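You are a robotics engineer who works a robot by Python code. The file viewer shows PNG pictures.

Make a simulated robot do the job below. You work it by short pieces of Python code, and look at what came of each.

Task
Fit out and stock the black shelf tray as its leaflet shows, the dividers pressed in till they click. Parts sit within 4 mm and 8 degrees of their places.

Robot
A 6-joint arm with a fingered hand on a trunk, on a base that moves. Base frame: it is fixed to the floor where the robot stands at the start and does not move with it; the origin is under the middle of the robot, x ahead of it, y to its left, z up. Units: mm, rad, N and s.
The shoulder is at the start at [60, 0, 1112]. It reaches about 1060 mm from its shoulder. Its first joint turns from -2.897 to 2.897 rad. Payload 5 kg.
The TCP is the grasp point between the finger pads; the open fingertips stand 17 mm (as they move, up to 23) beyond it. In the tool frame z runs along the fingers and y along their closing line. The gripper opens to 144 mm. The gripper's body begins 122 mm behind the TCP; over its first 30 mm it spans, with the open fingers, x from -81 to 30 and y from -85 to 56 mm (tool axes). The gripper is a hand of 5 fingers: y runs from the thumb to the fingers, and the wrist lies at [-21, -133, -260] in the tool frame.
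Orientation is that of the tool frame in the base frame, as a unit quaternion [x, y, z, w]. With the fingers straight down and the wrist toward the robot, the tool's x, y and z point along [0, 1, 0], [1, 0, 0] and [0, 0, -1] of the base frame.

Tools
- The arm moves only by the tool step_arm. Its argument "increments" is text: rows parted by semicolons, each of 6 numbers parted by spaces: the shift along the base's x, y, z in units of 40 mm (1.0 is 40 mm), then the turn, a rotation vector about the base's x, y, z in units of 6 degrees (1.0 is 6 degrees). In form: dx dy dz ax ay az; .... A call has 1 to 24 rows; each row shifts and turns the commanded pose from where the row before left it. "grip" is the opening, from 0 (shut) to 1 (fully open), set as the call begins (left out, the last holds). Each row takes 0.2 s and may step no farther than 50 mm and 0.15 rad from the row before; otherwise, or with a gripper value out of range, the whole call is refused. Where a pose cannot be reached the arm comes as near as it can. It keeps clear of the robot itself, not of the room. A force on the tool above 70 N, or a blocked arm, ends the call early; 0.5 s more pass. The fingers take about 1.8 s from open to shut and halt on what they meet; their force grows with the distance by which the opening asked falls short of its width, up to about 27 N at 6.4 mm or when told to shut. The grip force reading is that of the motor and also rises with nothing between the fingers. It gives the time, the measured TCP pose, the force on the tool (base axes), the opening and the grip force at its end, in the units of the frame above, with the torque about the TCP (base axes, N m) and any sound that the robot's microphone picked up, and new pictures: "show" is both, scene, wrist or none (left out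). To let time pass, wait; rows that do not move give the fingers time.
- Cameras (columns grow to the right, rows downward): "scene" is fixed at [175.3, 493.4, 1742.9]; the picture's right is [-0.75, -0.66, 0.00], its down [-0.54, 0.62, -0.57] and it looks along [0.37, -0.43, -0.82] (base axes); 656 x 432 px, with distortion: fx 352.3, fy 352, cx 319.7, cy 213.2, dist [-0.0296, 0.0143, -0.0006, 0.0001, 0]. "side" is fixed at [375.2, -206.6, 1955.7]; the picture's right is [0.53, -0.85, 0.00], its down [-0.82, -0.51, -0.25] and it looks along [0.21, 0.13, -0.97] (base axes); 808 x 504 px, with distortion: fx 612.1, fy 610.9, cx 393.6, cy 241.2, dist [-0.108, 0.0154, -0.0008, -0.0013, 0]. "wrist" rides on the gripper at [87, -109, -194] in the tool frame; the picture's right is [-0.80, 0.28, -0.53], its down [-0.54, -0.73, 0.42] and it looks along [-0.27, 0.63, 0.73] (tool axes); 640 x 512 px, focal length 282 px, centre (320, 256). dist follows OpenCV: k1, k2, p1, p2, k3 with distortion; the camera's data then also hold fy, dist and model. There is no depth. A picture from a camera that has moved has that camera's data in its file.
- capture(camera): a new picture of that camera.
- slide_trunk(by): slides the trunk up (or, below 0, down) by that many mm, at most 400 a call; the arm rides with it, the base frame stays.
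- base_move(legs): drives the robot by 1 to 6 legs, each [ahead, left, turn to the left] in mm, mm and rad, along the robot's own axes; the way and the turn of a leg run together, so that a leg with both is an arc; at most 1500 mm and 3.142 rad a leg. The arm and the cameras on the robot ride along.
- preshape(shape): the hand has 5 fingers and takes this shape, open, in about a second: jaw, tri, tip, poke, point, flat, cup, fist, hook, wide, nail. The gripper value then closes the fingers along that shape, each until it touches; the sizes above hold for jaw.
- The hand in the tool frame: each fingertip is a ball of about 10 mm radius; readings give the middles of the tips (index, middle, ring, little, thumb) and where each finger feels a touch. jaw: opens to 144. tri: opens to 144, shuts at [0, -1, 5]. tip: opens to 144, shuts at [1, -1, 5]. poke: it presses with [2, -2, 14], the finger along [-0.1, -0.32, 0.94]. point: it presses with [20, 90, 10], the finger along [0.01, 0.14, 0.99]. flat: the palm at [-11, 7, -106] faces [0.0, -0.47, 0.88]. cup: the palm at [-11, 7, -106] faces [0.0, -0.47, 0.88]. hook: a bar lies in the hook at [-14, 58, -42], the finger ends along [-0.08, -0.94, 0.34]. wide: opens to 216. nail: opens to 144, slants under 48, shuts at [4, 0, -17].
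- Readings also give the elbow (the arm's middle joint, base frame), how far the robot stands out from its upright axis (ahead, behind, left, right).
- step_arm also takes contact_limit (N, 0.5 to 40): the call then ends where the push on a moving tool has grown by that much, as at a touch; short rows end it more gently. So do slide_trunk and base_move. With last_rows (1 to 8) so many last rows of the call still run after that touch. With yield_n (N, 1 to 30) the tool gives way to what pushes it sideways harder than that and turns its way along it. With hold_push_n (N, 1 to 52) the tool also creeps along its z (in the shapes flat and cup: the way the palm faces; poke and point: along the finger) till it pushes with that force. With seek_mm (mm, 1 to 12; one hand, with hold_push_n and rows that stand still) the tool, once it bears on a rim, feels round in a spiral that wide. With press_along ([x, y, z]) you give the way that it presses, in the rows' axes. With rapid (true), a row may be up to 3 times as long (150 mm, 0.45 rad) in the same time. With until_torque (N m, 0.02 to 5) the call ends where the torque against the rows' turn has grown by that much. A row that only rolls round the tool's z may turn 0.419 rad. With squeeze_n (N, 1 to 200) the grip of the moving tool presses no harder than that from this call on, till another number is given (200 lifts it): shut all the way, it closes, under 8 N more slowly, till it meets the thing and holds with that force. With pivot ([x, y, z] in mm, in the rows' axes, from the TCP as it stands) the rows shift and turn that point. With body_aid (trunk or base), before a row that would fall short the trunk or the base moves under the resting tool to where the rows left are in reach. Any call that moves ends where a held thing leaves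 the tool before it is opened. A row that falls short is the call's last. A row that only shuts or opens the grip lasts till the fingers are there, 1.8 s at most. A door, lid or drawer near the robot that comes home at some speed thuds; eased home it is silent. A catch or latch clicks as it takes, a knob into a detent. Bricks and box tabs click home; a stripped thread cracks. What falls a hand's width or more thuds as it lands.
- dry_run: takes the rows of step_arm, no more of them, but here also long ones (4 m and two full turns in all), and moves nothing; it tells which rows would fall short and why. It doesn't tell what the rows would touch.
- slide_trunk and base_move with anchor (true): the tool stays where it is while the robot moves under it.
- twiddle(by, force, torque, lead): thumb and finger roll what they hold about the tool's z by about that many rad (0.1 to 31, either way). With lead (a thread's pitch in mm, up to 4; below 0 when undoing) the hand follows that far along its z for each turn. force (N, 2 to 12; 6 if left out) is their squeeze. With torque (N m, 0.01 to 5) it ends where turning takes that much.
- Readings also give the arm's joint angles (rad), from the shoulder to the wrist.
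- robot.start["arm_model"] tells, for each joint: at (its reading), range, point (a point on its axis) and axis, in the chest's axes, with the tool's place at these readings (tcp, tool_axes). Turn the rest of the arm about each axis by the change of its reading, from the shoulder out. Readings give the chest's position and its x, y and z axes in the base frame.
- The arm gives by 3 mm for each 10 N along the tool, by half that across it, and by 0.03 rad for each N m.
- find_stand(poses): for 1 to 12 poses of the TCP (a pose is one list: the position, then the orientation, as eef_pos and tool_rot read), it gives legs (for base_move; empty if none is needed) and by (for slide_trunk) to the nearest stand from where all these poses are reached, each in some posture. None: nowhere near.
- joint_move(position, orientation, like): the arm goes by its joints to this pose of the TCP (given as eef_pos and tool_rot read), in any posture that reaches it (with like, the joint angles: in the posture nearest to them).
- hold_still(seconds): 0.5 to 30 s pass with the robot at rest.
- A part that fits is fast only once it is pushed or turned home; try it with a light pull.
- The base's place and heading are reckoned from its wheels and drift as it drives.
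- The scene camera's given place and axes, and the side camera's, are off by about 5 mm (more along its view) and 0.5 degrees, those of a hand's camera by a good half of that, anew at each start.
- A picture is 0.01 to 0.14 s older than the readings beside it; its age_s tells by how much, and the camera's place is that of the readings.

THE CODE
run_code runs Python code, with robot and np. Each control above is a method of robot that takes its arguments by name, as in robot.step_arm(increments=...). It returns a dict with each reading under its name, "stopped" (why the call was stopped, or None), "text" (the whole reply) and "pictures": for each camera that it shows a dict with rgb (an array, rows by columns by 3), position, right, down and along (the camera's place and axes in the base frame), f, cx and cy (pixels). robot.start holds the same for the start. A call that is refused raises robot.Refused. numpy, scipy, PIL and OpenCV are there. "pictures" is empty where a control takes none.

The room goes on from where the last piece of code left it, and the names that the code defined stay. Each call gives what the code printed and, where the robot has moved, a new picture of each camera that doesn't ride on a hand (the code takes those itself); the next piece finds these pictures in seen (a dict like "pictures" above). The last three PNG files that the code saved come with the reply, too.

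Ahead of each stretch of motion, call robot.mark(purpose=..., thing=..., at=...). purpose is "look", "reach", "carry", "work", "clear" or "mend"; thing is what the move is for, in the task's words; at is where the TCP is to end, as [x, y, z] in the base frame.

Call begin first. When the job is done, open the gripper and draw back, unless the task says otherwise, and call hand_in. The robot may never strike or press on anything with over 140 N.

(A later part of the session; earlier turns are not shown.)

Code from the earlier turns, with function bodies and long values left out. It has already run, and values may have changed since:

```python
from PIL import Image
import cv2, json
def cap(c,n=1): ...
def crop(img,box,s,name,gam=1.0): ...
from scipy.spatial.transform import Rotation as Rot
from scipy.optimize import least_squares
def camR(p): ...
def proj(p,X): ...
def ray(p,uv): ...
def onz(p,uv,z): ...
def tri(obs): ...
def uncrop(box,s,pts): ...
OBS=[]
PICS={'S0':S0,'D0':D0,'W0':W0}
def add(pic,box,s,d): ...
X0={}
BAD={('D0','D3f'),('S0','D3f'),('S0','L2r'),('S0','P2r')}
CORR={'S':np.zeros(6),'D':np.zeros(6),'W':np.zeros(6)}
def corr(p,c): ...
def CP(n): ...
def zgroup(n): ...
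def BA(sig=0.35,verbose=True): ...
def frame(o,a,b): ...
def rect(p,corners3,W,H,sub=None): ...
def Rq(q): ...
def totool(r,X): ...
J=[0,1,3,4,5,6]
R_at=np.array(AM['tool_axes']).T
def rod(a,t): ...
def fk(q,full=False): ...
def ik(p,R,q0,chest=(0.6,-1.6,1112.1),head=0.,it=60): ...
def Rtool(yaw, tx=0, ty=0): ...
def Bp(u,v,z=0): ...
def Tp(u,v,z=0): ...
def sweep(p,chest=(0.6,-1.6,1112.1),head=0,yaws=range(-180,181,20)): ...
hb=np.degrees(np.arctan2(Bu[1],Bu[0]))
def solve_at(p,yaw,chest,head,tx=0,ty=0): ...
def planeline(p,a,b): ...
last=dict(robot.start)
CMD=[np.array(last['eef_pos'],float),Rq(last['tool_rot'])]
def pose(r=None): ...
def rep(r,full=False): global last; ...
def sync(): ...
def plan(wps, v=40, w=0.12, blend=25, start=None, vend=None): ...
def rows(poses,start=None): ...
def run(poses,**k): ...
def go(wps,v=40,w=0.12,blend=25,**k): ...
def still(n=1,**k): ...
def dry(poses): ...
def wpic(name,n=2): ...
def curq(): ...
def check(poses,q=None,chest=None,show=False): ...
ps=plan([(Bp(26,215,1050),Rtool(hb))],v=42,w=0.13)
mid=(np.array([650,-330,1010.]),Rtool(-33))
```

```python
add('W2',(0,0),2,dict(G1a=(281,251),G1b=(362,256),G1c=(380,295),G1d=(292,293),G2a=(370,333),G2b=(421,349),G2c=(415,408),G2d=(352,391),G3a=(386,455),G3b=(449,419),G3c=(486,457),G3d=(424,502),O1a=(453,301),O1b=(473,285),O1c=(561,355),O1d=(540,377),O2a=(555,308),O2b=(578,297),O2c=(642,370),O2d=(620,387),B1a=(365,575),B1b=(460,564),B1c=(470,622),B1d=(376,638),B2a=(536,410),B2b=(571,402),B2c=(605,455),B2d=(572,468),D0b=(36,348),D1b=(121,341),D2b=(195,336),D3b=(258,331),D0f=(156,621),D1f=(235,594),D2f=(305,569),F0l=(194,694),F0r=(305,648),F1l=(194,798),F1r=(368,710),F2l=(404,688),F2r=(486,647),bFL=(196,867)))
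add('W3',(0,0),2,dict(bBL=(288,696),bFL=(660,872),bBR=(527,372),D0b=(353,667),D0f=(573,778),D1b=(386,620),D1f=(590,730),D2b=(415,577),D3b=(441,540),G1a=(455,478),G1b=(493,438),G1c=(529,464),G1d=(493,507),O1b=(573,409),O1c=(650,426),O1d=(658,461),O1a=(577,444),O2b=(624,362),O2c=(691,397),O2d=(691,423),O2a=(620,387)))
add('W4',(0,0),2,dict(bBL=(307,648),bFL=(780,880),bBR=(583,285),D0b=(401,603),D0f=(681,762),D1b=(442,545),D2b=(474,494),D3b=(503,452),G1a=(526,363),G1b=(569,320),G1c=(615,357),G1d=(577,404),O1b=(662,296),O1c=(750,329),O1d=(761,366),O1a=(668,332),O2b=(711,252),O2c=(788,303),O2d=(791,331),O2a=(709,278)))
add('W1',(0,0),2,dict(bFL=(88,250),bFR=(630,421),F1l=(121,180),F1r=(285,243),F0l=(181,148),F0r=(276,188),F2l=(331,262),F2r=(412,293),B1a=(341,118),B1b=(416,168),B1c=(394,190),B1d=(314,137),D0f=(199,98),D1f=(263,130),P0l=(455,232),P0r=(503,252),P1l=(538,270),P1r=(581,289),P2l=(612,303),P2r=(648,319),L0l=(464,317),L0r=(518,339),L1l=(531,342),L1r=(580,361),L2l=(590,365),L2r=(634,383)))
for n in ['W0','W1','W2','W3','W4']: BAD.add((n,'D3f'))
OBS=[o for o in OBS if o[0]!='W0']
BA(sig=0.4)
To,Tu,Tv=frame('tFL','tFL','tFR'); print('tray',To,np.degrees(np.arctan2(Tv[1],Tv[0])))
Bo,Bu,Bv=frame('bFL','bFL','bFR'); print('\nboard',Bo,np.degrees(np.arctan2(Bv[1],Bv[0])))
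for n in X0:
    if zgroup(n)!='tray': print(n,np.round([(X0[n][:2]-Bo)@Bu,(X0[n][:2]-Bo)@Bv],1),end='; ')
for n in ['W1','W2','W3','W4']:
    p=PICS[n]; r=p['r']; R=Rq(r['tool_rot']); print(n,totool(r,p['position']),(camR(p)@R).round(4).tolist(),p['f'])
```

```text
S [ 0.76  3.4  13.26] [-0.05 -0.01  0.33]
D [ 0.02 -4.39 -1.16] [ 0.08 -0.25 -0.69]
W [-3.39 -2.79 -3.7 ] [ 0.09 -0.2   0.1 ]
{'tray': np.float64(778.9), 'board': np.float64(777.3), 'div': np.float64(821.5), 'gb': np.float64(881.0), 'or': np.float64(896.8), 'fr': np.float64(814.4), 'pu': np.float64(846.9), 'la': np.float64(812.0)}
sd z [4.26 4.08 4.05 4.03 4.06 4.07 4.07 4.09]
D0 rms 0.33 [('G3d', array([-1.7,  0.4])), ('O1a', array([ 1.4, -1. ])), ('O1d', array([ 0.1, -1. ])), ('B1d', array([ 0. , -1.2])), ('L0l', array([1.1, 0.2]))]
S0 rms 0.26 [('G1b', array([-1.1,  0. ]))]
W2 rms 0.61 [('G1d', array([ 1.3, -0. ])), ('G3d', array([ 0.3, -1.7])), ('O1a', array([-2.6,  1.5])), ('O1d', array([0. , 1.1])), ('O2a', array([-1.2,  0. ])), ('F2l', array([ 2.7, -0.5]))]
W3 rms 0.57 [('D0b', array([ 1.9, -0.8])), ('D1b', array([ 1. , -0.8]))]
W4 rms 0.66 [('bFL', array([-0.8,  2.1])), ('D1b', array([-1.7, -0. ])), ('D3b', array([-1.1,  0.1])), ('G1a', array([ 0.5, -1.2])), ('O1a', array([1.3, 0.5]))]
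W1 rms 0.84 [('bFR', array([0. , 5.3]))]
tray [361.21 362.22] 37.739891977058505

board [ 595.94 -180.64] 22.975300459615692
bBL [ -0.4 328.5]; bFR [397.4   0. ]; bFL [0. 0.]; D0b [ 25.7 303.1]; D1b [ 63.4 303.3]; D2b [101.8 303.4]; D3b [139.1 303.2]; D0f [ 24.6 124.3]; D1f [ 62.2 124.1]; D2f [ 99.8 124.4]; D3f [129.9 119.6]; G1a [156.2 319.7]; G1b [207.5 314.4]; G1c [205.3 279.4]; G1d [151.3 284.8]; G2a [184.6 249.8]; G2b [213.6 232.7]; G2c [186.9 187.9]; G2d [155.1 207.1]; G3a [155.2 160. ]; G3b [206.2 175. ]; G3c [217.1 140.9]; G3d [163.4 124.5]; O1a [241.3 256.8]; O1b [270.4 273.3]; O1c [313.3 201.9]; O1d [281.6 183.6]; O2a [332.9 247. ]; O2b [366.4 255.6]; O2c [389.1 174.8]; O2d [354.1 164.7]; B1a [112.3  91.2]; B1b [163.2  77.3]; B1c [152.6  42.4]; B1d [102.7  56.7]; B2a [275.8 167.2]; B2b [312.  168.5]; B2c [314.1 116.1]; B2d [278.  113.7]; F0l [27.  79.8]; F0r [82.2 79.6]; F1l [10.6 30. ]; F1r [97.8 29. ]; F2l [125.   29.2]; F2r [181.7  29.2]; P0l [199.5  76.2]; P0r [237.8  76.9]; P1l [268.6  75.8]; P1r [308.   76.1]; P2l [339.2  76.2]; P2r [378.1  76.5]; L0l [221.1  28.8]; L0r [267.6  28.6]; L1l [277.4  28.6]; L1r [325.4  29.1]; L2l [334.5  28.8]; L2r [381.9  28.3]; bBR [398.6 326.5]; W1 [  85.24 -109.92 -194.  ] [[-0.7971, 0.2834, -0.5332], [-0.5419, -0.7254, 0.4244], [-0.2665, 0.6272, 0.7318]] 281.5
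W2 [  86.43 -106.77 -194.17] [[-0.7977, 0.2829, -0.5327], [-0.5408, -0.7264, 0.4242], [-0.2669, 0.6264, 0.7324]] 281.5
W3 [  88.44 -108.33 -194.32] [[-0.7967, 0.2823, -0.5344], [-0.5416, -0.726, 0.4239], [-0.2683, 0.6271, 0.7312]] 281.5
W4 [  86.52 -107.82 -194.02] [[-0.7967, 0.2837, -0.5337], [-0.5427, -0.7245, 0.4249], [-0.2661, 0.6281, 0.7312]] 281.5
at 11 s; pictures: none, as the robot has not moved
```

```python
from scipy.ndimage import map_coordinates
import itertools, time
def Rz(d):
    a=np.radians(d); return np.array([[np.cos(a),-np.sin(a),0],[np.sin(a),np.cos(a),0],[0,0,1]])
PAR=dict(bx=595.9,by=-180.6,byaw=-67.0,bW=399.,bH=328.,bz=777.,bt=12.,
 Dv=213.8,Dl=179.,Dt=4.,Dh=44.5,Du0=25.2,Du1=63.,Du2=101.,Du3=139.,
 Fh=37.4,Ft=4.,Fu0=54.6,Fv0=79.7,Fl0=55.5,Fu1=54.2,Fv1=29.4,Fl1=87.4,Fu2=153.4,Fv2=29.2,
 Ph=70.,Pw=38.5,Pt=4.,Pv=76.3,Pu0=218.6,Pu1=288.3,Pu2=358.6,
 Lh=35.,Lw=47.5,Lt=4.,Lv=28.7,Lu0=244.3,Lu1=301.4,Lu2=358.2,
 Gw=52.,Gd=36.,Gh=104.,Ow=85.,Od=36.,Oh=119.6,
 tx=361.2,ty=362.2,tyaw=-52.26,tW=259.,tH=248.,tz=778.9,tt=12.)
for b in ['G1','G2','G3','B1','B2','O1','O2']:
    c=np.array([X0[b+k][:2] for k in 'abcd']); e1=c[1]-c[0]+c[2]-c[3]; e2=c[0]-c[3]+c[1]-c[2]
    e=e1 if np.linalg.norm(e1)>np.linalg.norm(e2) else e2
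    PAR[b+'x'],PAR[b+'y']=c.mean(0); PAR[b+'a']=np.degrees(np.arctan2(e[1],e[0]))
for k in 'SDW':
    for i in range(6): PAR[f'c{k}{i}']=CORR[k][i]*(1 if i<3 else 1000)
def camP(n,P): 
    c=np.array([P[f'c{n[0]}{i}'] for i in range(6)]); c[3:]/=1000; return corr(PICS[n],c)
def boardobjs(P):
    R=Rz(P['byaw']); o=np.array([P['bx'],P['by'],P['bz']]); O={}
    def cu(u,v,w,d,z0,z1): return (o+R@np.array([u,v,(z0+z1)/2]),R,np.array([w,d,z1-z0])/2)
    O['board']=cu(P['bW']/2,P['bH']/2,P['bW'],P['bH'],-P['bt'],0)
    for i in range(4): O[f'D{i}']=cu(P[f'Du{i}'],P['Dv'],P['Dt'],P['Dl'],0,P['Dh'])
    for i in range(3):
        O[f'F{i}']=cu(P[f'Fu{i}'],P[f'Fv{i}'],P[f'Fl{i%2}'],P['Ft'],0,P['Fh'])
        O[f'P{i}']=cu(P[f'Pu{i}'],P['Pv'],P['Pw'],P['Pt'],0,P['Ph'])
        O[f'L{i}']=cu(P[f'Lu{i}'],P['Lv'],P['Lw'],P['Lt'],0,P['Lh'])
    for b in ['G1','G2','G3','B1','B2','O1','O2']:
        k='O' if b[0]=='O' else 'G'
        O[b]=(np.array([P[b+'x'],P[b+'y'],P['bz']+P[k+'h']/2]),Rz(P[b+'a']),np.array([P[k+'w'],P[k+'d'],P[k+'h']])/2)
    Rt=Rz(P['tyaw']); O['tray']=(np.array([P['tx'],P['ty'],P['tz']])+Rt@np.array([P['tW']/2,P['tH']/2,-P['tt']/2]),Rt,np.array([P['tW'],P['tH'],P['tt']])/2)
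    return O
EDG=[]
for ax in range(3):
    o=[a for a in range(3) if a!=ax]
    for s in itertools.product((-1,1),repeat=2):
        a=np.zeros(3);b=np.zeros(3); a[ax]=-1;b[ax]=1; a[o]=s;b[o]=s; EDG.append((a,b,o,s))
def occluded(C,X,O,skip,grow=0.):
    occ=np.zeros(len(X),bool)
    for n,(c,R,h) in O.items():
        if n==skip or h[2]<=0: continue
        o=(C-c)@R; d=(X-C)@R; L=np.linalg.norm(d,axis=1); d=np.where(np.abs(d)<1e-9,1e-9,d)
        hh=h+(grow if n not in('board','tray') else -0.2)
        t1=(-hh-o)/d; t2=(hh-o)/d; tn=np.minimum(t1,t2).max(1); tf=np.maximum(t1,t2).min(1)
        occ|=(tn<tf)&(tn<1-0.5/L)&(tf>0)
    return occ
def maskpoly(pts):
    m=np.zeros((512,640),np.uint8); cv2.fillPoly(m,[np.array(pts,np.int32)],1); return m>0
MASK_OPEN=maskpoly([(640,265),(430,175),(395,180),(345,210),(315,240),(335,272),(345,290),(325,345),(280,378),(255,425),(275,450),(330,435),(370,405),(465,345),(520,440),(600,511),(640,511)])
MASK_NAR=maskpoly([(640,265),(430,175),(395,180),(335,222),(292,290),(300,315),(288,335),(295,358),(360,388),(465,352),(520,440),(600,511),(640,511)])
PICS['W1']['mask']=MASK_OPEN
for n in ['W2','W3','W4']: PICS[n]['mask']=MASK_NAR
def samples(cam,O,names=None,step=2.0,margin=2.0,skipedge=None):
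    out=[]; H,W=cam['rgb'].shape[:2]
    for n,(c,R,h) in O.items():
        if names is not None and n not in names: continue
        lc=(cam['position']-c)@R
        for ei,(a,b,o,s) in enumerate(EDG):
            if h[2]<=0:
                if a[2]!=1 or b[2]!=1: continue
                vis=[True,False]
            else: vis=[s[k]*lc[o[k]]>h[o[k]] for k in range(2)]
            if not any(vis): continue
            if skipedge and skipedge(n,a,b,vis): continue
            A=c+R@(a*h);B=c+R@(b*h)
            if min((A-cam['position'])@cam['along'],(B-cam['position'])@cam['along'])<20: continue
            uv=proj(cam,[A,B]); L=np.linalg.norm(uv[1]-uv[0])
            if L<2*margin+0.5: continue
            m=max(1,int((L-2*margin)/step)); t=(margin+(np.arange(m)+.5)/m*(L-2*margin))/L
            l=a+t[:,None]*(b-a); X=c+(l*h)@R.T; q=proj(cam,X); d=proj(cam,X+(B-A)*1e-3)-q; d/=np.linalg.norm(d,axis=1,keepdims=True)
            ok=(q[:,0]>4)&(q[:,0]<W-5)&(q[:,1]>4)&(q[:,1]<H-5)&~occluded(cam['position'],X,O,n,1.0)
            if 'mask' in cam: ok&=~cam['mask'][np.clip(q[:,1].astype(int),0,H-1),np.clip(q[:,0].astype(int),0,W-1)]
            if ok.any(): out.append((n,ei,l[ok],q[ok],np.c_[-d[ok,1],d[ok,0]]))
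    return out
def findedge(img,q,nr,rng,thr=6):
    s=np.arange(-rng-0.75,rng+0.76,0.25); tg=np.c_[nr[:,1],-nr[:,0]]; v=0
    for k in (-0.7,0,0.7):
        pts=q[:,None]+s[None,:,None]*nr[:,None]+k*tg[:,None]
        v=v+np.stack([map_coordinates(img[...,c],[pts[...,1],pts[...,0]],order=1) for c in range(3)],-1)/3
    g=np.linalg.norm(v[:,4:]-v[:,:-4],axis=-1); ss=s[2:-2]
    gw=g*np.exp(-0.5*(ss/(rng*1.0))**2)
    pk=np.zeros_like(g,bool); pk[:,1:-1]=(g[:,1:-1]>=g[:,:-2])&(g[:,1:-1]>g[:,2:])
    i=np.clip((gw*pk).argmax(1),1,len(ss)-2); r=np.arange(len(q)); a,b,c=g[r,i-1],g[r,i],g[r,i+1]
    off=ss[i]+0.25*np.clip(0.5*(a-c)/np.minimum(a-2*b+c,-1e-6),-1,1)
    return q+off[:,None]*nr,(b>thr)&pk[r,i],b
def fit(P,free,model,pics,rngs=(2.5,1.5,1.2),prior={},names=None,skipedge=None,verbose=True,step=2.5,gone={},camf=None):
    P=dict(P); camf=camf or camP; P0=dict(P)
    for rng in rngs:
        M=[]
        for n in pics:
            cam=camf(n,P); O={k:v for k,v in model(P,n).items() if k not in gone.get(n,())}; it=[]
            for o,ei,l,q,nr in samples(cam,O,names,step,skipedge=(lambda *a:skipedge(n,*a)) if skipedge else None):
                m,ok,g=findedge(cam['f32'],q,nr,rng)
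                if ok.any(): it.append((o,l[ok],m[ok],nr[ok],np.minimum(g[ok]/30,1)))
            if it: M.append((n,it,np.concatenate([i[2] for i in it]),np.concatenate([i[3] for i in it]),np.concatenate([i[4] for i in it])))
        def res(x,raw=False):
            Q=dict(P); Q.update(zip(free,x)); r=[]
            for n,it,m,nr,w in M:
                O=model(Q,n); X=np.concatenate([O[o][0]+(l*O[o][2])@O[o][1].T for o,l,*_ in it])
                e=((proj(camf(n,Q),X)-m)*nr).sum(1); r.append(e if raw else e*w/0.3)
            if raw: return r
            r.append(np.array([(Q[k]-(P0[k] if m is None else m))/s for k,(m,s) in prior.items() if k in free]))
            r.append((x-np.array([P0[k] for k in free]))/100)
            return np.concatenate(r)
        s=least_squares(res,[P[k] for k in free],loss='soft_l1',x_scale='jac',max_nfev=12)
        P.update(zip(free,s.x))
    if verbose: print('fit:',[(n,len(e),round(float(np.median(np.abs(e))),2)) for (n,*_),e in zip(M,res(s.x,True))])
    return P
def overlay(cam,O,box,s,name,gam=1.0,names=None,pts=None):
    img=cam['rgb']
    if gam!=1: img=(255*(img/255.)**gam).astype(np.uint8)
    im=np.array(Image.fromarray(img).crop(box).resize(((box[2]-box[0])*s,(box[3]-box[1])*s),Image.BICUBIC))
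    c2={k:v for k,v in cam.items() if k!='mask'}
    for o,ei,l,q,nr in samples(c2,O,names,step=1.5,margin=0.2):
        for p in (q-np.array(box[:2])+0.5)*s-0.5: cv2.circle(im,(int(round(p[0])),int(round(p[1]))),1,(255,0,255),-1)
    if pts is not None:
        for p in (proj(cam,pts)-np.array(box[:2])+0.5)*s-0.5: cv2.circle(im,(int(round(p[0])),int(round(p[1]))),3,(255,255,0),-1)
    Image.fromarray(im).save(name)
cprior={f'c{k}{i}':(0,(s if i<3 else a)) for k,s,a in [('S',5,8),('D',5,8),('W',1.0,3)] for i in range(6)}
def sk(pic,n,a,b,vis):
    if n[0] in 'DFPL' and (a[2]==-1 and b[2]==-1): return True
    if n[0] in 'DFPL' and pic[0]!='W': return True
    if n[0]=='P' and not (a[2]==1 and b[2]==1) and not (a[1]==-1 and b[1]==-1): return True
    return False
t=time.time()
PAR=fit(PAR,list(PAR),lambda P,n:boardobjs(P),['S0','D0','W1','W2','W3','W4'],prior=cprior,skipedge=sk,step=3)
print(time.time()-t); print({k:round(float(v),2) for k,v in PAR.items()})
overlay(camP('W2',PAR),boardobjs(PAR),(0,110,340,450),4,'a.png'); overlay(camP('W1',PAR),boardobjs(PAR),(30,0,350,230),4,'b.png'); overlay(camP('W4',PAR),boardobjs(PAR),(140,110,420,450),4,'c.png')
```

```text
fit: [('S0', 434, 0.22), ('D0', 895, 0.26), ('W1', 1171, 0.21), ('W2', 1306, 0.17), ('W3', 805, 0.32), ('W4', 810, 0.22)]
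23.34180474281311
{'bx': 593.9, 'by': -177.77, 'byaw': -67.25, 'bW': 402.27, 'bH': 331.01, 'bz': 772.67, 'bt': 15.86, 'Dv': 215.62, 'Dl': 180.47, 'Dt': 4.28, 'Dh': 45.74, 'Du0': 24.73, 'Du1': 62.83, 'Du2': 100.9, 'Du3': 139.09, 'Fh': 38.45, 'Ft': 4.1, 'Fu0': 54.6, 'Fv0': 80.51, 'Fl0': 55.96, 'Fu1': 54.41, 'Fv1': 30.27, 'Fl1': 87.29, 'Fu2': 154.97, 'Fv2': 30.36, 'Ph': 70.3, 'Pw': 40.67, 'Pt': 5.15, 'Pv': 78.01, 'Pu0': 219.81, 'Pu1': 289.57, 'Pu2': 360.08, 'Lh': 34.39, 'Lw': 48.16, 'Lt': 4.23, 'Lv': 30.27, 'Lu0': 245.58, 'Lu1': 303.89, 'Lu2': 362.1, 'Gw': 53.23, 'Gd': 36.45, 'Gh': 105.57, 'Ow': 85.02, 'Od': 37.71, 'Oh': 120.66, 'tx': 355.4, 'ty': 370.99, 'tyaw': -52.4, 'tW': 263.16, 'tH': 251.77, 'tz': 772.73, 'tt': 11.37, 'G1x': 941.73, 'G1y': -227.7, 'G1a': -72.9, 'G2x': 868.99, 'G2y': -263.2, 'G2a': -9.41, 'G3x': 806.49, 'G3y': -291.87, 'G3a': -50.37, 'B1x': 707.33, 'B1y': -275.24, 'B1a': -82.65, 'B2x': 840.63, 'B2y': -395.84, 'B2a': 25.43, 'O1x': 914.24, 'O1y': -344.84, 'O1a': 53.69, 'O2x': 930.82, 'O2y': -429.86, 'O2a': 37.99, 'cS0': -9.77, 'cS1': 6.57, 'cS2': 2.58, 'cS3': 1.22, 'cS4': -8.81, 'cS5': 8.22, 'cD0': -2.85, 'cD1': -6.92, 'cD2': -8.81, 'cD3': 4.28, 'cD4': -3.21, 'cD5': -12.39, 'cW0': -6.79, 'cW1': 1.17, 'cW2': -4.84, 'cW3': -1.11, 'cW4': -5.98, 'cW5': 0.29}
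at 11 s; pictures: a.png, b.png, c.png
```

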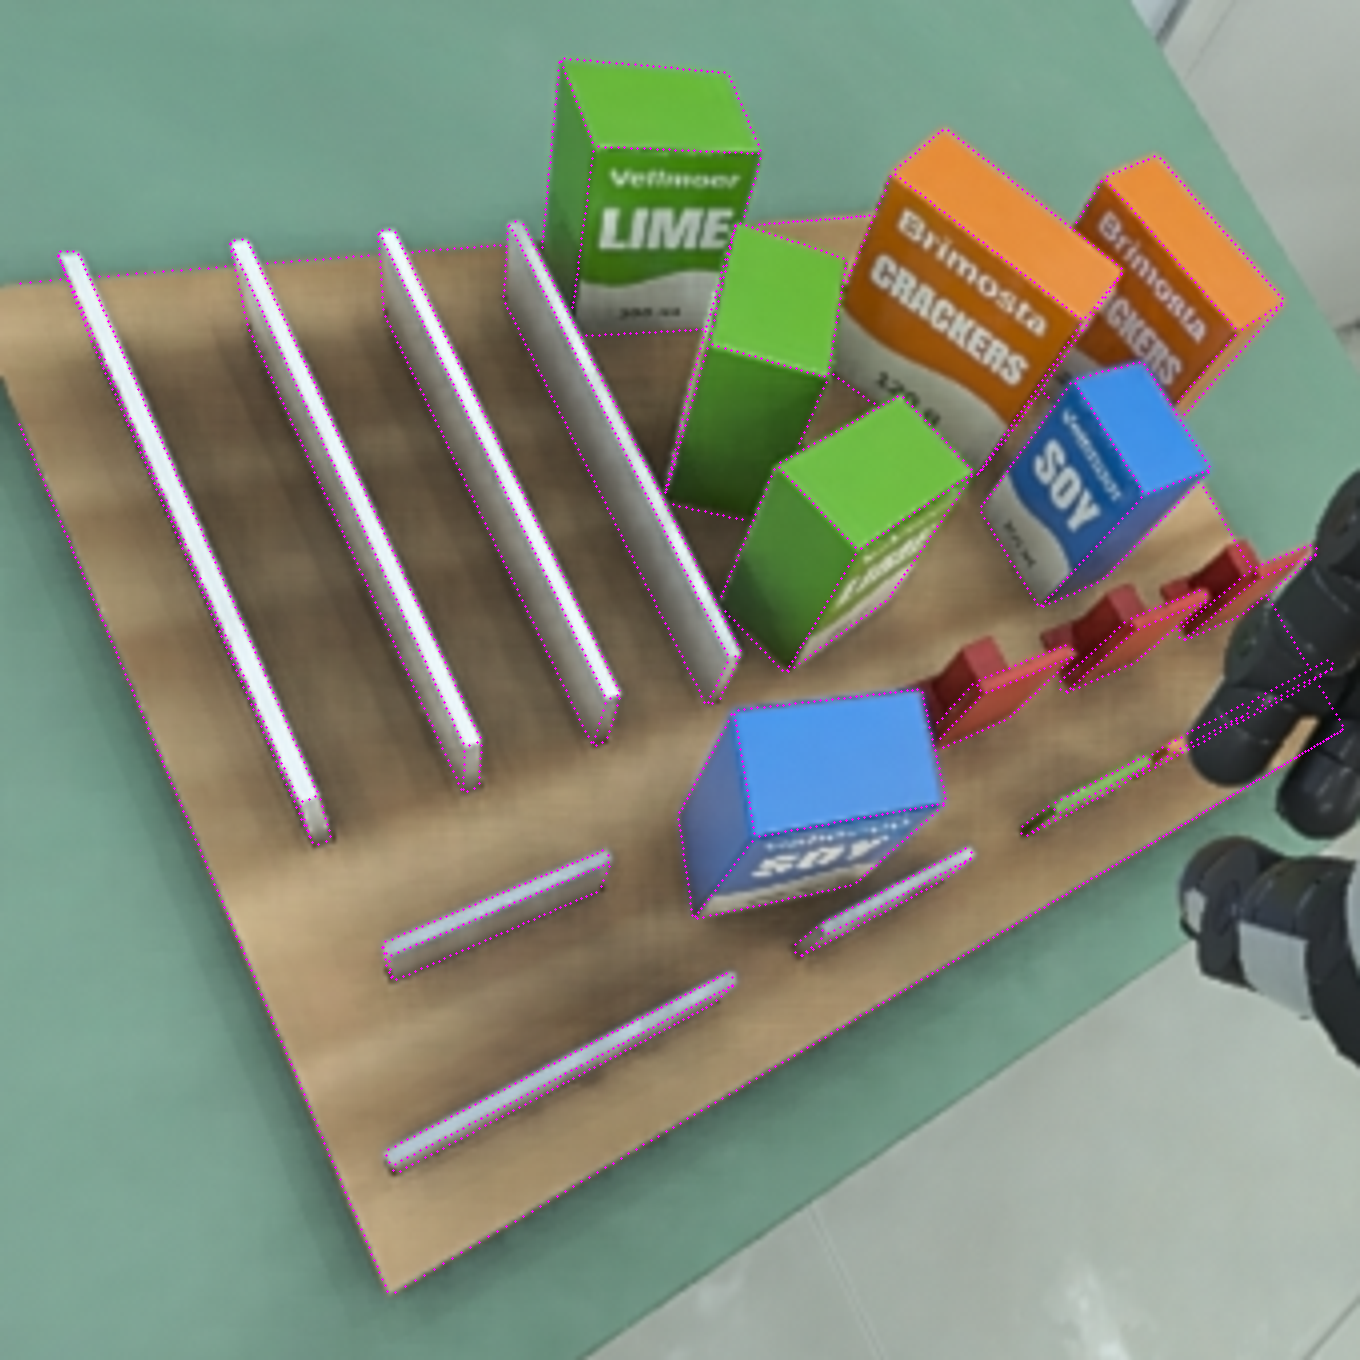

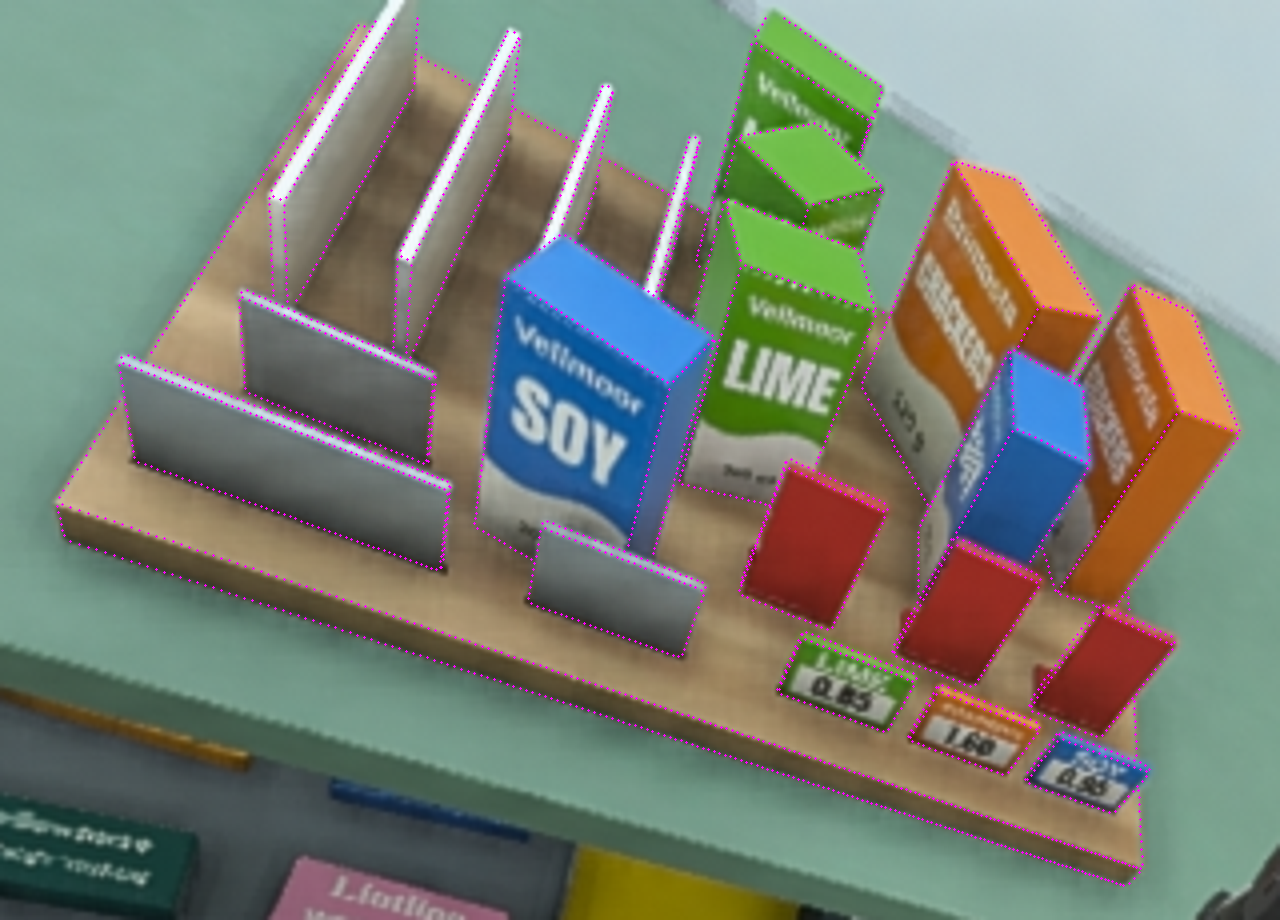

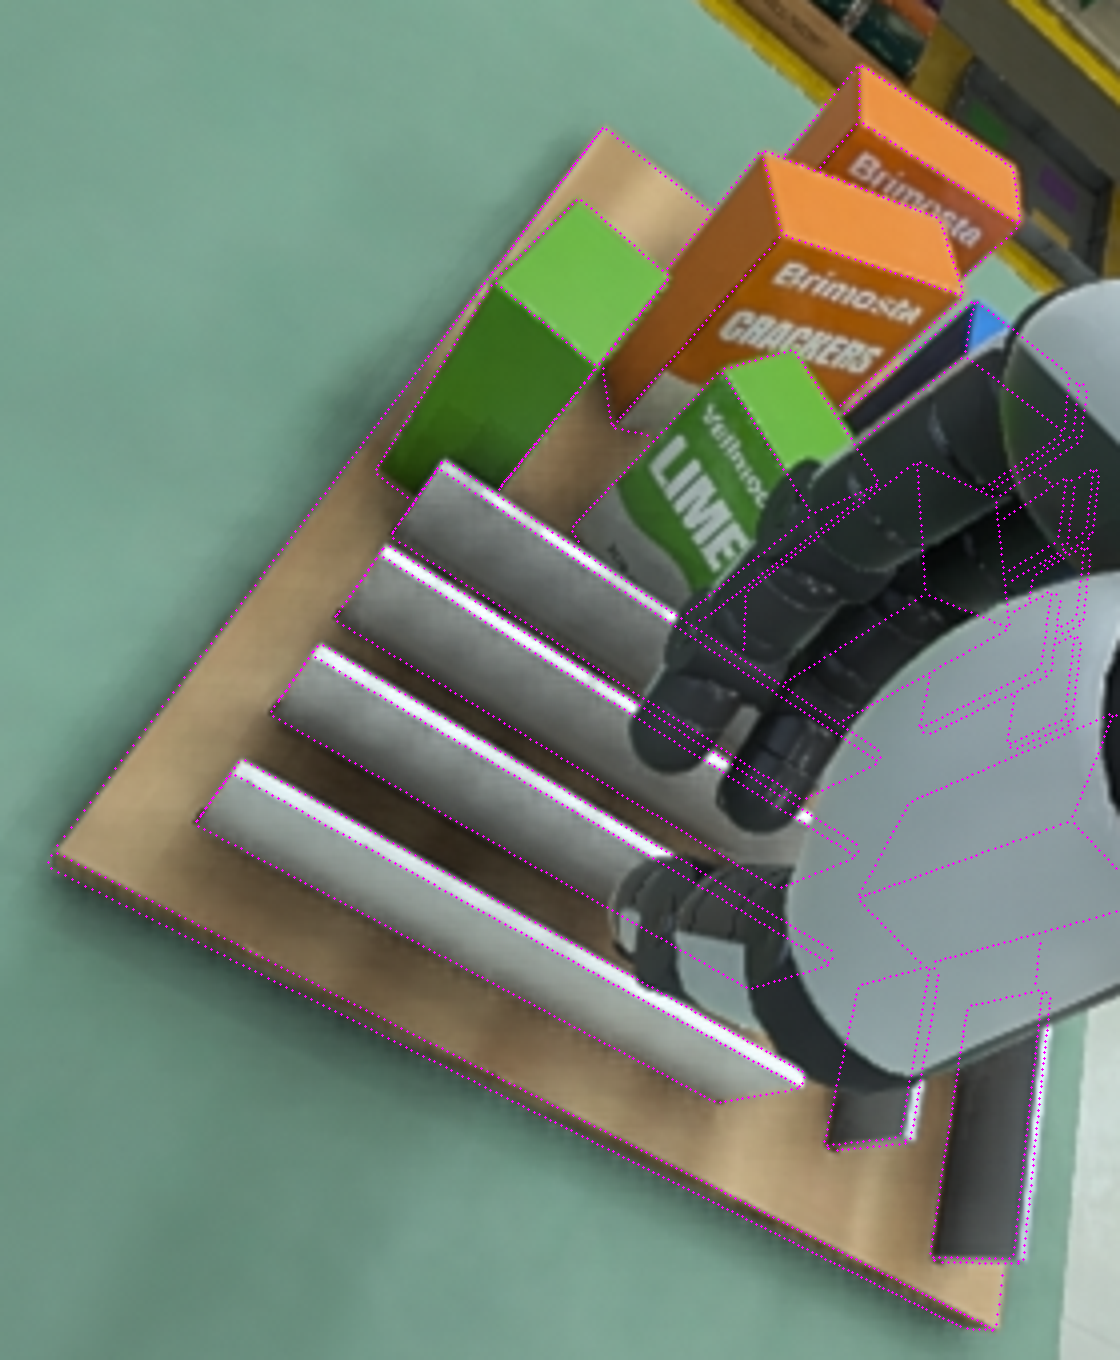

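```python
def wpic(name,n=2,mask=None):
    global last
    prev=None
    for i in range(12):
        r=robot.capture(camera='wrist'); p=r['pictures']['wrist']; key=np.r_[p['position'],p['right']*300,p['along']*300]
        if prev is not None and np.abs(key-prev).max()<0.06: break
        prev=key; time.sleep(0.15)
    ims=[robot.capture(camera='wrist')['pictures']['wrist']['rgb'].astype(float) for k in range(n)]
    r=robot.capture(camera='wrist'); p=dict(r['pictures']['wrist']); ims.append(p['rgb'].astype(float))
    p['f32']=np.mean(ims,0); p['rgb']=p['f32'].astype(np.uint8); p['r']={k:v for k,v in r.items() if k!='pictures'}; p['mask']=MASK_NAR if mask is None else mask
    PICS[name]=p
    if 'eef_pos' in r: last=r
    return p
p=wpic('W5'); print(p['r']['text']); print(p['position']-PICS['W4']['position'],p['along']-PICS['W4']['along'], np.abs(p['f32']-PICS['W4']['f32']).mean())
def tips(r): 
    p,R=pose(r); return p+np.array(r['fingertips'])@R.T
def drawtips(n,P,box,s,name):
    cam=camP(n,P); im=np.array(Image.fromarray((255*(cam['rgb']/255.)**0.6).astype(np.uint8)).crop(box).resize(((box[2]-box[0])*s,(box[3]-box[1])*s),Image.BICUBIC))
    for cm,col in ((cam,(255,0,255)),(PICS[n],(255,255,0))):
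      for X in tips(PICS[n]['r'])[[0,1,4]]:
        q=(proj(cm,X)[0]-np.array(box[:2])+.5)*s-.5; rr=10*cm['f']/np.linalg.norm(X-cm['position'])*s
        cv2.circle(im,(int(q[0]),int(q[1])),int(rr),col,1)
    Image.fromarray(im).save(name)
drawtips('W5',PAR,(270,250,380,370),9,'a.png')
```

```text
taken
[0. 0. 0.] [0. 0. 0.] 2.2286529541015625
Traceback (most recent call last):
  File "code15", line 25, in <module>
    drawtips('W5',PAR,(270,250,380,370),9,'a.png')
    ~~~~~~~~^^^^^^^^^^^^^^^^^^^^^^^^^^^^^^^^^^^^^^
  File "code15", line 21, in drawtips
    for X in tips(PICS[n]['r'])[[0,1,4]]:
             ~~~~^^^^^^^^^^^^^^
  File "code15", line 17, in tips
    p,R=pose(r); return p+np.array(r['fingertips'])@R.T
        ~~~~^^^
  File "code9", line 13, in pose
    r=r or last; return np.array(r['eef_pos'],float),Rq(r['tool_rot'])
                                 ~^^^^^^^^^^^
KeyError: 'eef_pos'
at 11 s; pictures: none, as the robot has not moved
```

```python
PICS['W5']['r']=dict(last)
def wpic(name,n=2,mask=None):
    prev=None
    for i in range(12):
        p=robot.capture(camera='wrist')['pictures']['wrist']; key=np.r_[p['position'],p['right']*300,p['along']*300]
        if prev is not None and np.abs(key-prev).max()<0.06: break
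        prev=key; time.sleep(0.15)
    p=cap('wrist',n+1); p['r']={k:v for k,v in last.items() if k!='pictures'}; p['mask']=MASK_NAR if mask is None else mask
    PICS[name]=p; return p
PICS['W0']['r']=robot.start
for n in ['W0','W1','W2','W3','W4']:
    p=PICS[n]; r=p['r']; pp,RR=fk(np.array(r['joint angles'])[J]); C=np.array(r['chest axes']).T; pp=C@pp+r['chest position']; RR=C@RR
    print(n,'cam in eef',totool(r,p['position']),'cam in fk',(p['position']-pp)@RR,'eef-fk',np.array(r['eef_pos'])-pp, np.degrees(Rot.from_matrix(camR(p)@RR@(camR(PICS['W0'])@R_at).T).as_rotvec()))
def camP(n,P): 
    c=np.array([P[f'c{n[0]}{i}']+P.get(f'e{n}_{i}',0) for i in range(6)]); c[3:]/=1000; return corr(PICS[n],c)
WP=['W1','W2','W3','W5']
P2=dict(PAR); pr=dict(cprior)
for n in WP:
    for i in range(6): P2[f'e{n}_{i}']=0.; pr[f'e{n}_{i}']=(0,0.15 if i<3 else 0.3)
for i in range(3): pr[f'cW{i}']=(0,0.4); pr[f'cW{i+3}']=(0,0.8)
P2=fit(P2,list(P2),lambda P,n:boardobjs(P),['S0','D0']+WP,rngs=(2,1.2),prior=pr,skipedge=sk,step=4)
print({k:round(float(v),2) for k,v in P2.items()})
drawtips('W5',P2,(270,250,380,370),9,'a.png')
```

```text
W0 cam in eef [  86.4 -108.4 -195.1] cam in fk [  85.92 -108.76 -193.87] eef-fk [-0.32 -0.62 -1.15] [ 0.01 -0.06  0.06]
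W1 cam in eef [  85.24 -109.92 -194.  ] cam in fk [  85.22 -108.97 -194.48] eef-fk [ 0.97 -0.11  0.53] [-0.07 -0.05 -0.01]
W2 cam in eef [  86.43 -106.77 -194.17] cam in fk [  85.59 -107.21 -193.91] eef-fk [-0.73 -0.76 -0.04] [-0.05 -0.07  0.03]
W3 cam in eef [  88.44 -108.33 -194.32] cam in fk [  88.5  -109.02 -194.63] eef-fk [-0.08  0.68  0.26] [-0.04 -0.04  0.17]
W4 cam in eef [  86.52 -107.82 -194.02] cam in fk [  85.71 -106.28 -192.81] eef-fk [-0.49 -1.69 -1.18] [-0.07 -0.05  0.19]
fit: [('S0', 331, 0.22), ('D0', 658, 0.22), ('W1', 859, 0.14), ('W2', 965, 0.11), ('W3', 609, 0.11), ('W5', 615, 0.11)]
{'bx': 593.29, 'by': -181.63, 'byaw': -67.02, 'bW': 399.23, 'bH': 329.53, 'bz': 773.51, 'bt': 15.29, 'Dv': 214.73, 'Dl': 179.67, 'Dt': 4.28, 'Dh': 45.31, 'Du0': 25.08, 'Du1': 63.08, 'Du2': 100.99, 'Du3': 138.92, 'Fh': 39.34, 'Ft': 4.08, 'Fu0': 55.01, 'Fv0': 79.86, 'Fl0': 55.7, 'Fu1': 54.93, 'Fv1': 29.92, 'Fl1': 86.94, 'Fu2': 154.88, 'Fv2': 29.86, 'Ph': 69.63, 'Pw': 40.22, 'Pt': 5.02, 'Pv': 77.56, 'Pu0': 219.26, 'Pu1': 288.67, 'Pu2': 358.37, 'Lh': 34.4, 'Lw': 47.77, 'Lt': 4.21, 'Lv': 29.89, 'Lu0': 244.61, 'Lu1': 302.54, 'Lu2': 360.11, 'Gw': 52.97, 'Gd': 36.31, 'Gh': 104.96, 'Ow': 84.45, 'Od': 37.57, 'Oh': 118.79, 'tx': 353.73, 'ty': 364.32, 'tyaw': -52.24, 'tW': 262.97, 'tH': 251.49, 'tz': 775.04, 'tt': 9.46, 'G1x': 939.85, 'G1y': -230.6, 'G1a': -72.64, 'G2x': 867.45, 'G2y': -266.33, 'G2a': -9.47, 'G3x': 805.43, 'G3y': -295.12, 'G3a': -49.94, 'B1x': 707.07, 'B1y': -279.08, 'B1a': -82.41, 'B2x': 839.53, 'B2y': -397.83, 'B2a': 25.6, 'O1x': 912.98, 'O1y': -347.36, 'O1a': 53.7, 'O2x': 929.57, 'O2y': -431.46, 'O2a': 38.12, 'cS0': -1.39, 'cS1': -4.36, 'cS2': 6.89, 'cS3': 7.67, 'cS4': -4.94, 'cS5': 10.44, 'cD0': 8.44, 'cD1': 0.04, 'cD2': -4.77, 'cD3': 0.86, 'cD4': 3.34, 'cD5': -9.84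, 'cW0': -0.26, 'cW1': 0.12, 'cW2': -0.24, 'cW3': 0.89, 'cW4': 3.56, 'cW5': 2.93, 'eW1_0': -0.03, 'eW1_1': -0.04, 'eW1_2': 0.06, 'eW1_3': -0.45, 'eW1_4': -0.07, 'eW1_5': 0.82, 'eW2_0': 0.09, 'eW2_1': 0.53, 'eW2_2': -0.1, 'eW2_3': 0.38, 'eW2_4': 1.21, 'eW2_5': 0.12, 'eW3_0': 0.07, 'eW3_1': -0.02, 'eW3_2': 0.82, 'eW3_3': -0.18, 'eW3_4': -1.51, 'eW3_5': -0.03, 'eW5_0': -0.43, 'eW5_1': -0.08, 'eW5_2': -1.19, 'eW5_3': 0.47, 'eW5_4': 0.23, 'eW5_5': -0.46}
at 11 s; pictures: a.png
```

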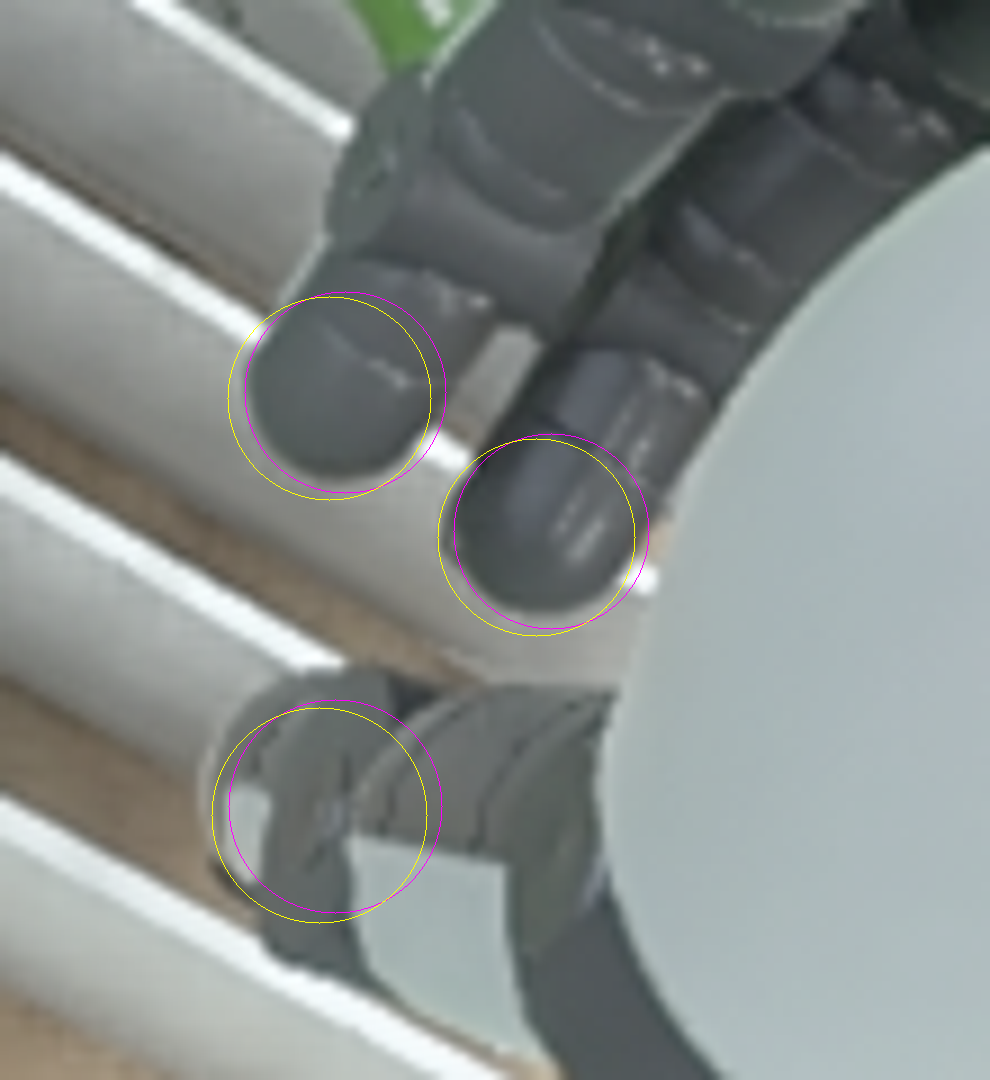

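```python
PAR=P2
CAMp=np.array([86.6,-108.6,-194.2]); CAMR=camR(PICS['W0'])@R_at   # rows: camera axes in tool frame (nominal)
def vtcp(n,P):
    c=np.array([P.get(f'e{n}_{i}',0) for i in range(6)],float); c[3:]/=1000; cam=corr(PICS[n],c)
    R=camR(cam).T@CAMR; return cam['position']-R@CAMp,R
def Bp(u,v,h=0): return np.array([PAR['bx'],PAR['by'],PAR['bz']])+Rz(PAR['byaw'])@np.array([u,v,h],float)
def Tp(u,v,h=0): return np.array([PAR['tx'],PAR['ty'],PAR['tz']])+Rz(PAR['tyaw'])@np.array([u,v,h],float)
hb=PAR['byaw']; ht=PAR['tyaw']
for n in WP:
    p,R=vtcp(n,PAR); pr_,Rr=pose(PICS[n]['r']); print(n,p,p-pr_,np.degrees(Rot.from_matrix(R@Rr.T).as_rotvec()))
print(CMD[0])
tgt=Bp(PAR['Du0']+0.3,PAR['Dv'],PAR['Dh']-9)
robot.mark(purpose='reach',thing='first divider',at=list(tgt))
go([(tgt+[0,0,28],Rtool(hb))],v=35,grip=0.085)
wpic('W6'); crop(PICS['W6']['rgb'],(140,200,420,450),4,'a.png')
def relfit(n,free0=(),gone=(),P=None,names=None,model=None,rngs=(3,1.5,1.2),sig=(1.0,2.0)):
    P=dict(P or PAR); fr=[f'e{n}_{i}' for i in range(6)]
    for k in fr: P.setdefault(k,0.)
    pr={k:(0,sig[0]*0.3 if i<3 else sig[1]*0.3) for i,k in enumerate(fr)}
    return fit(P,fr+list(free0),model or (lambda P,n:boardobjs(P)),[n],rngs=rngs,prior=pr,skipedge=sk,step=3,gone={n:gone},names=names)
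PAR=relfit('W6'); p,R=vtcp('W6',PAR); print([round(PAR[f'eW6_{i}'],2) for i in range(6)],p-CMD[0],np.degrees(Rot.from_matrix(R@CMD[1].T).as_rotvec()),last['fingertips'])
```

```text
W1 [ 463.   -540.34  954.23] [-0.9  -1.24 -0.07] [-0.03 -0.06  0.11]
W2 [ 648.21 -330.13 1010.89] [ 0.91 -0.93 -0.31] [0.07 0.01 0.02]
W3 [ 806.38 -120.29 1050.03] [ 1.38 -0.69  0.03] [-0.17  0.09 -0.04]
W5 [ 806.26 -120.84  910.66] [ 0.86 -0.04  0.66] [-0.07 -0.03  0.09]
[ 804.99 -121.25  910.  ]
t 11.8 pos [ 800.6 -120.6  838.5] dcmd [-0.3  0.6  0.7] [-0.09 -0.14  0.21] F [-0.1, 0.1, 0.3] T [0.01, 0.01, -0.01] w 9.1 gf 0.1 stop None ["joints allow a turn about the tool's z of: [2.618, -0.873]"]
fit: [('W6', 882, 0.14)]
[np.float64(1.38), np.float64(0.69), np.float64(-1.49), np.float64(-1.74), np.float64(0.04), np.float64(0.39)] [ 1.27 -0.32  1.9 ] [-0.15 -0.11  0.22] [[12.0, 15.7, 5.7], [-13.0, 15.4, 5.9], [-35.0, -9.5, -79.7], [-51.2, -12.3, -88.8], [0.1, -15.3, 3.4]]
at 12 s; pictures: scene, side, a.png
```

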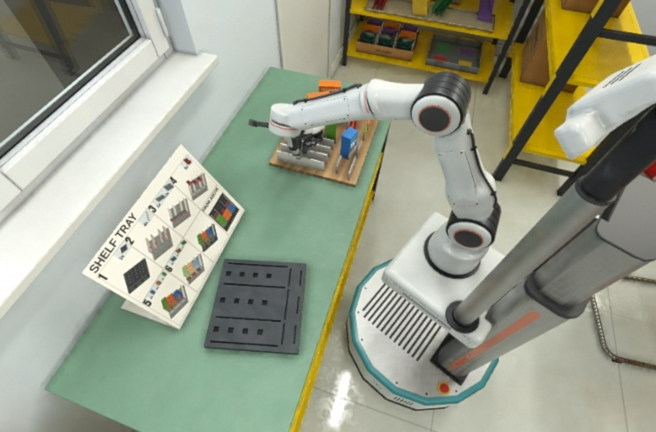

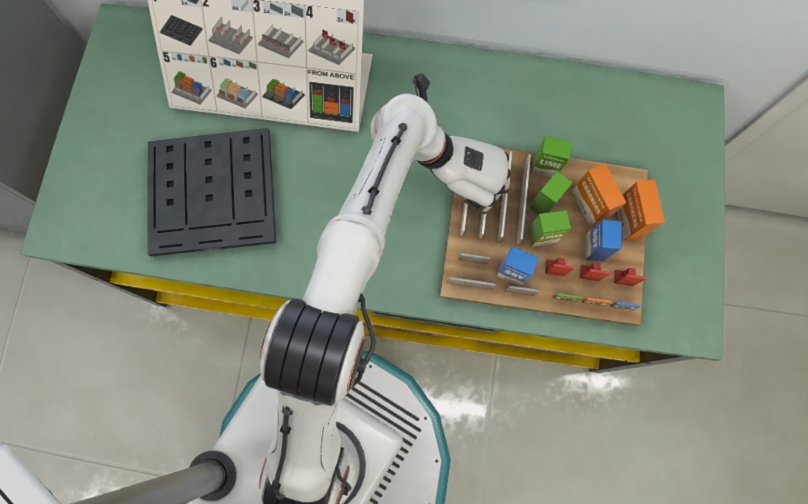

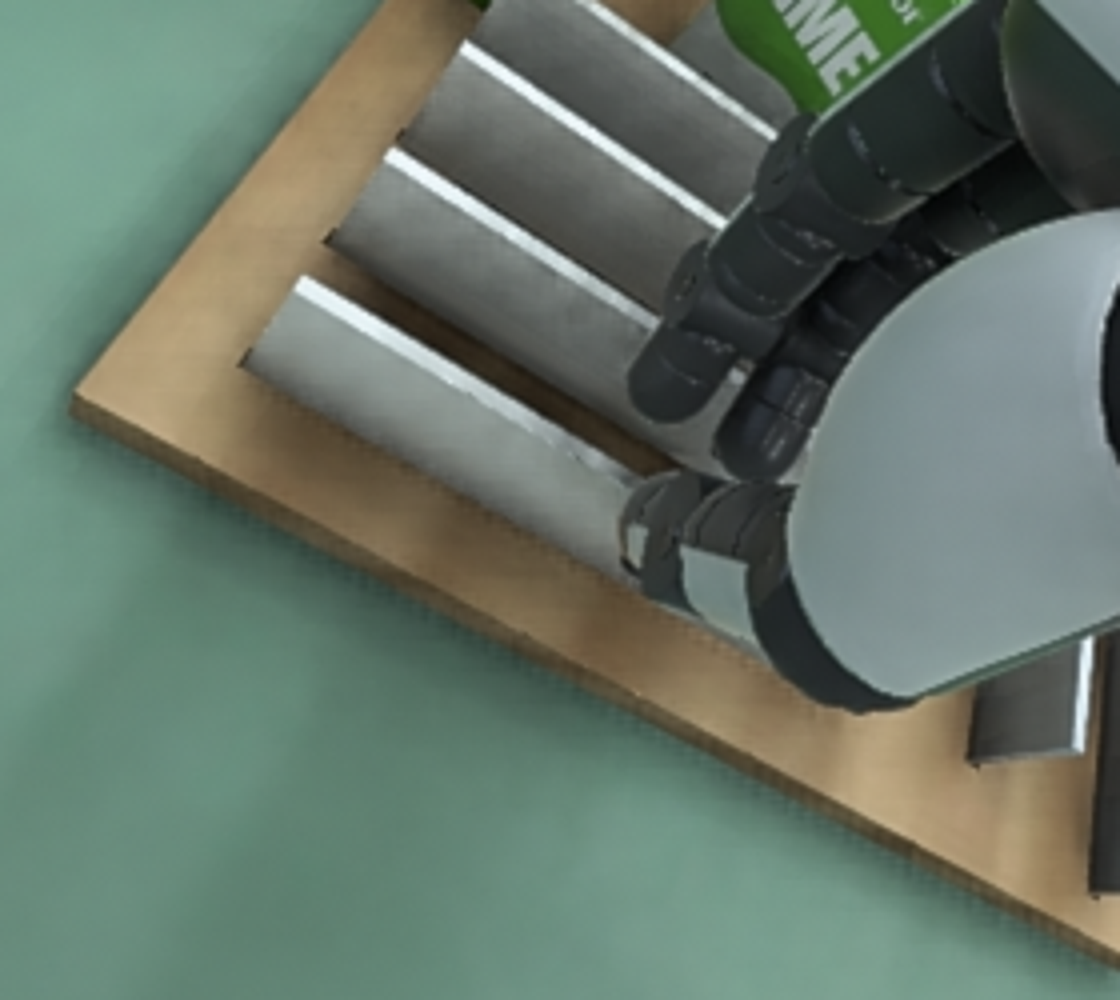

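```python
Bu3=Rz(hb)[:,0]; Bv3=Rz(hb)[:,1]
g=Bp(PAR['Du0']-0.1,PAR['Dv'],PAR['Dh']-9)-(p-CMD[0])*np.array([1,1,0.5])
Rg=Rtool(hb-0.2)
run([(g+[0,0,20],Rg),(g+[0,0,10],Rg),(g+[0,0,3],Rg),(g,Rg)],contact_limit=6)
wpic('W7')
r=still(1,grip=0.0); print(r['text'])
wpic('W8'); crop(PICS['W7']['rgb'],(140,200,420,450),4,'a.png'); crop(PICS['W8']['rgb'],(140,200,420,450),4,'b.png')
```

```text
t 13.3 pos [ 800.4 -120.8  824.5] dcmd [ 0.9 -0.3 15.6] [-0.2  -0.16  0.41] F [-0.1, 0.1, 1.0] T [-0.04, -0.01, 0.0] w 10.8 gf 0.0 stop stopped in row 3: the force on the tool changed by as much as was asked; the commanded pose now lies on the row's line, as far along as the tool got ['touch: [-, [-12.2, 37.6, 2.7], -, -, -]', "joints allow a turn about the tool's z of: [2.618, -0.873]", "stopped in row 3: the force on the tool changed by as much as was asked; the commanded pose now lies on the row's line, as far along as the tool got"]
t 14.2 pos [ 799.7 -119.   823.3] dcmd [-0.7  1.8 -1.2] [ 0.11  0.02 -0.11] F [0.1, 0.2, 0.6] T [-0.02, -0.06, -0.02] w 0.1 gf 27.0 stop None ['mean force: [0.15, 0.25, 0.53]', 'touch: [[12.2, 1.1, 5.9], [-13.1, 0.1, 4.8], -, -, [0.3, -3.4, 3.5]]', "joints allow a turn about the tool's z of: [2.618, -0.873]"]
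time_s: 14.2
eef_pos: [799.7, -119.0, 823.3]
tool_rot: [0.98, 0.2, 0.001, 0.001]
force: [0.1, 0.2, 0.6]
mean force: [0.15, 0.25, 0.53]
ft_torque: [-0.02, -0.06, -0.02]
gripper_width: 0.1
grip_force: 27.0
shape: tri
fingertips: [[12.9, 7.7, 6.2], [-13.1, 8.7, 4.8], [-34.6, -9.8, -80.4], [-51.1, -11.9, -89.3], [-0.2, -11.1, 3.5]]
touch: [[12.2, 1.1, 5.9], [-13.1, 0.1, 4.8], -, -, [0.3, -3.4, 3.5]]
joint angles: [-0.276, 0.428, 0.0, 1.728, -1.105, 1.223, 1.529]
elbow: [374.8, -106.9, 1278.7]
joints allow a turn about the tool's z of: [2.618, -0.873]
trunk travel left (down, up): [-382.0, 208.0]
robot x, y, heading: [141.6, -153.8, -0.001]
stands out: [711.0, 319.0, 319.0, 319.0]
chest position: [141.8, -152.7, 972.8]
chest axes: [[1.0, -0.0002, -0.0012], [0.0002, 1.0, -0.0007], [0.0012, 0.0007, 1.0]]
at 14 s; pictures: scene, side, a.png, b.png
```

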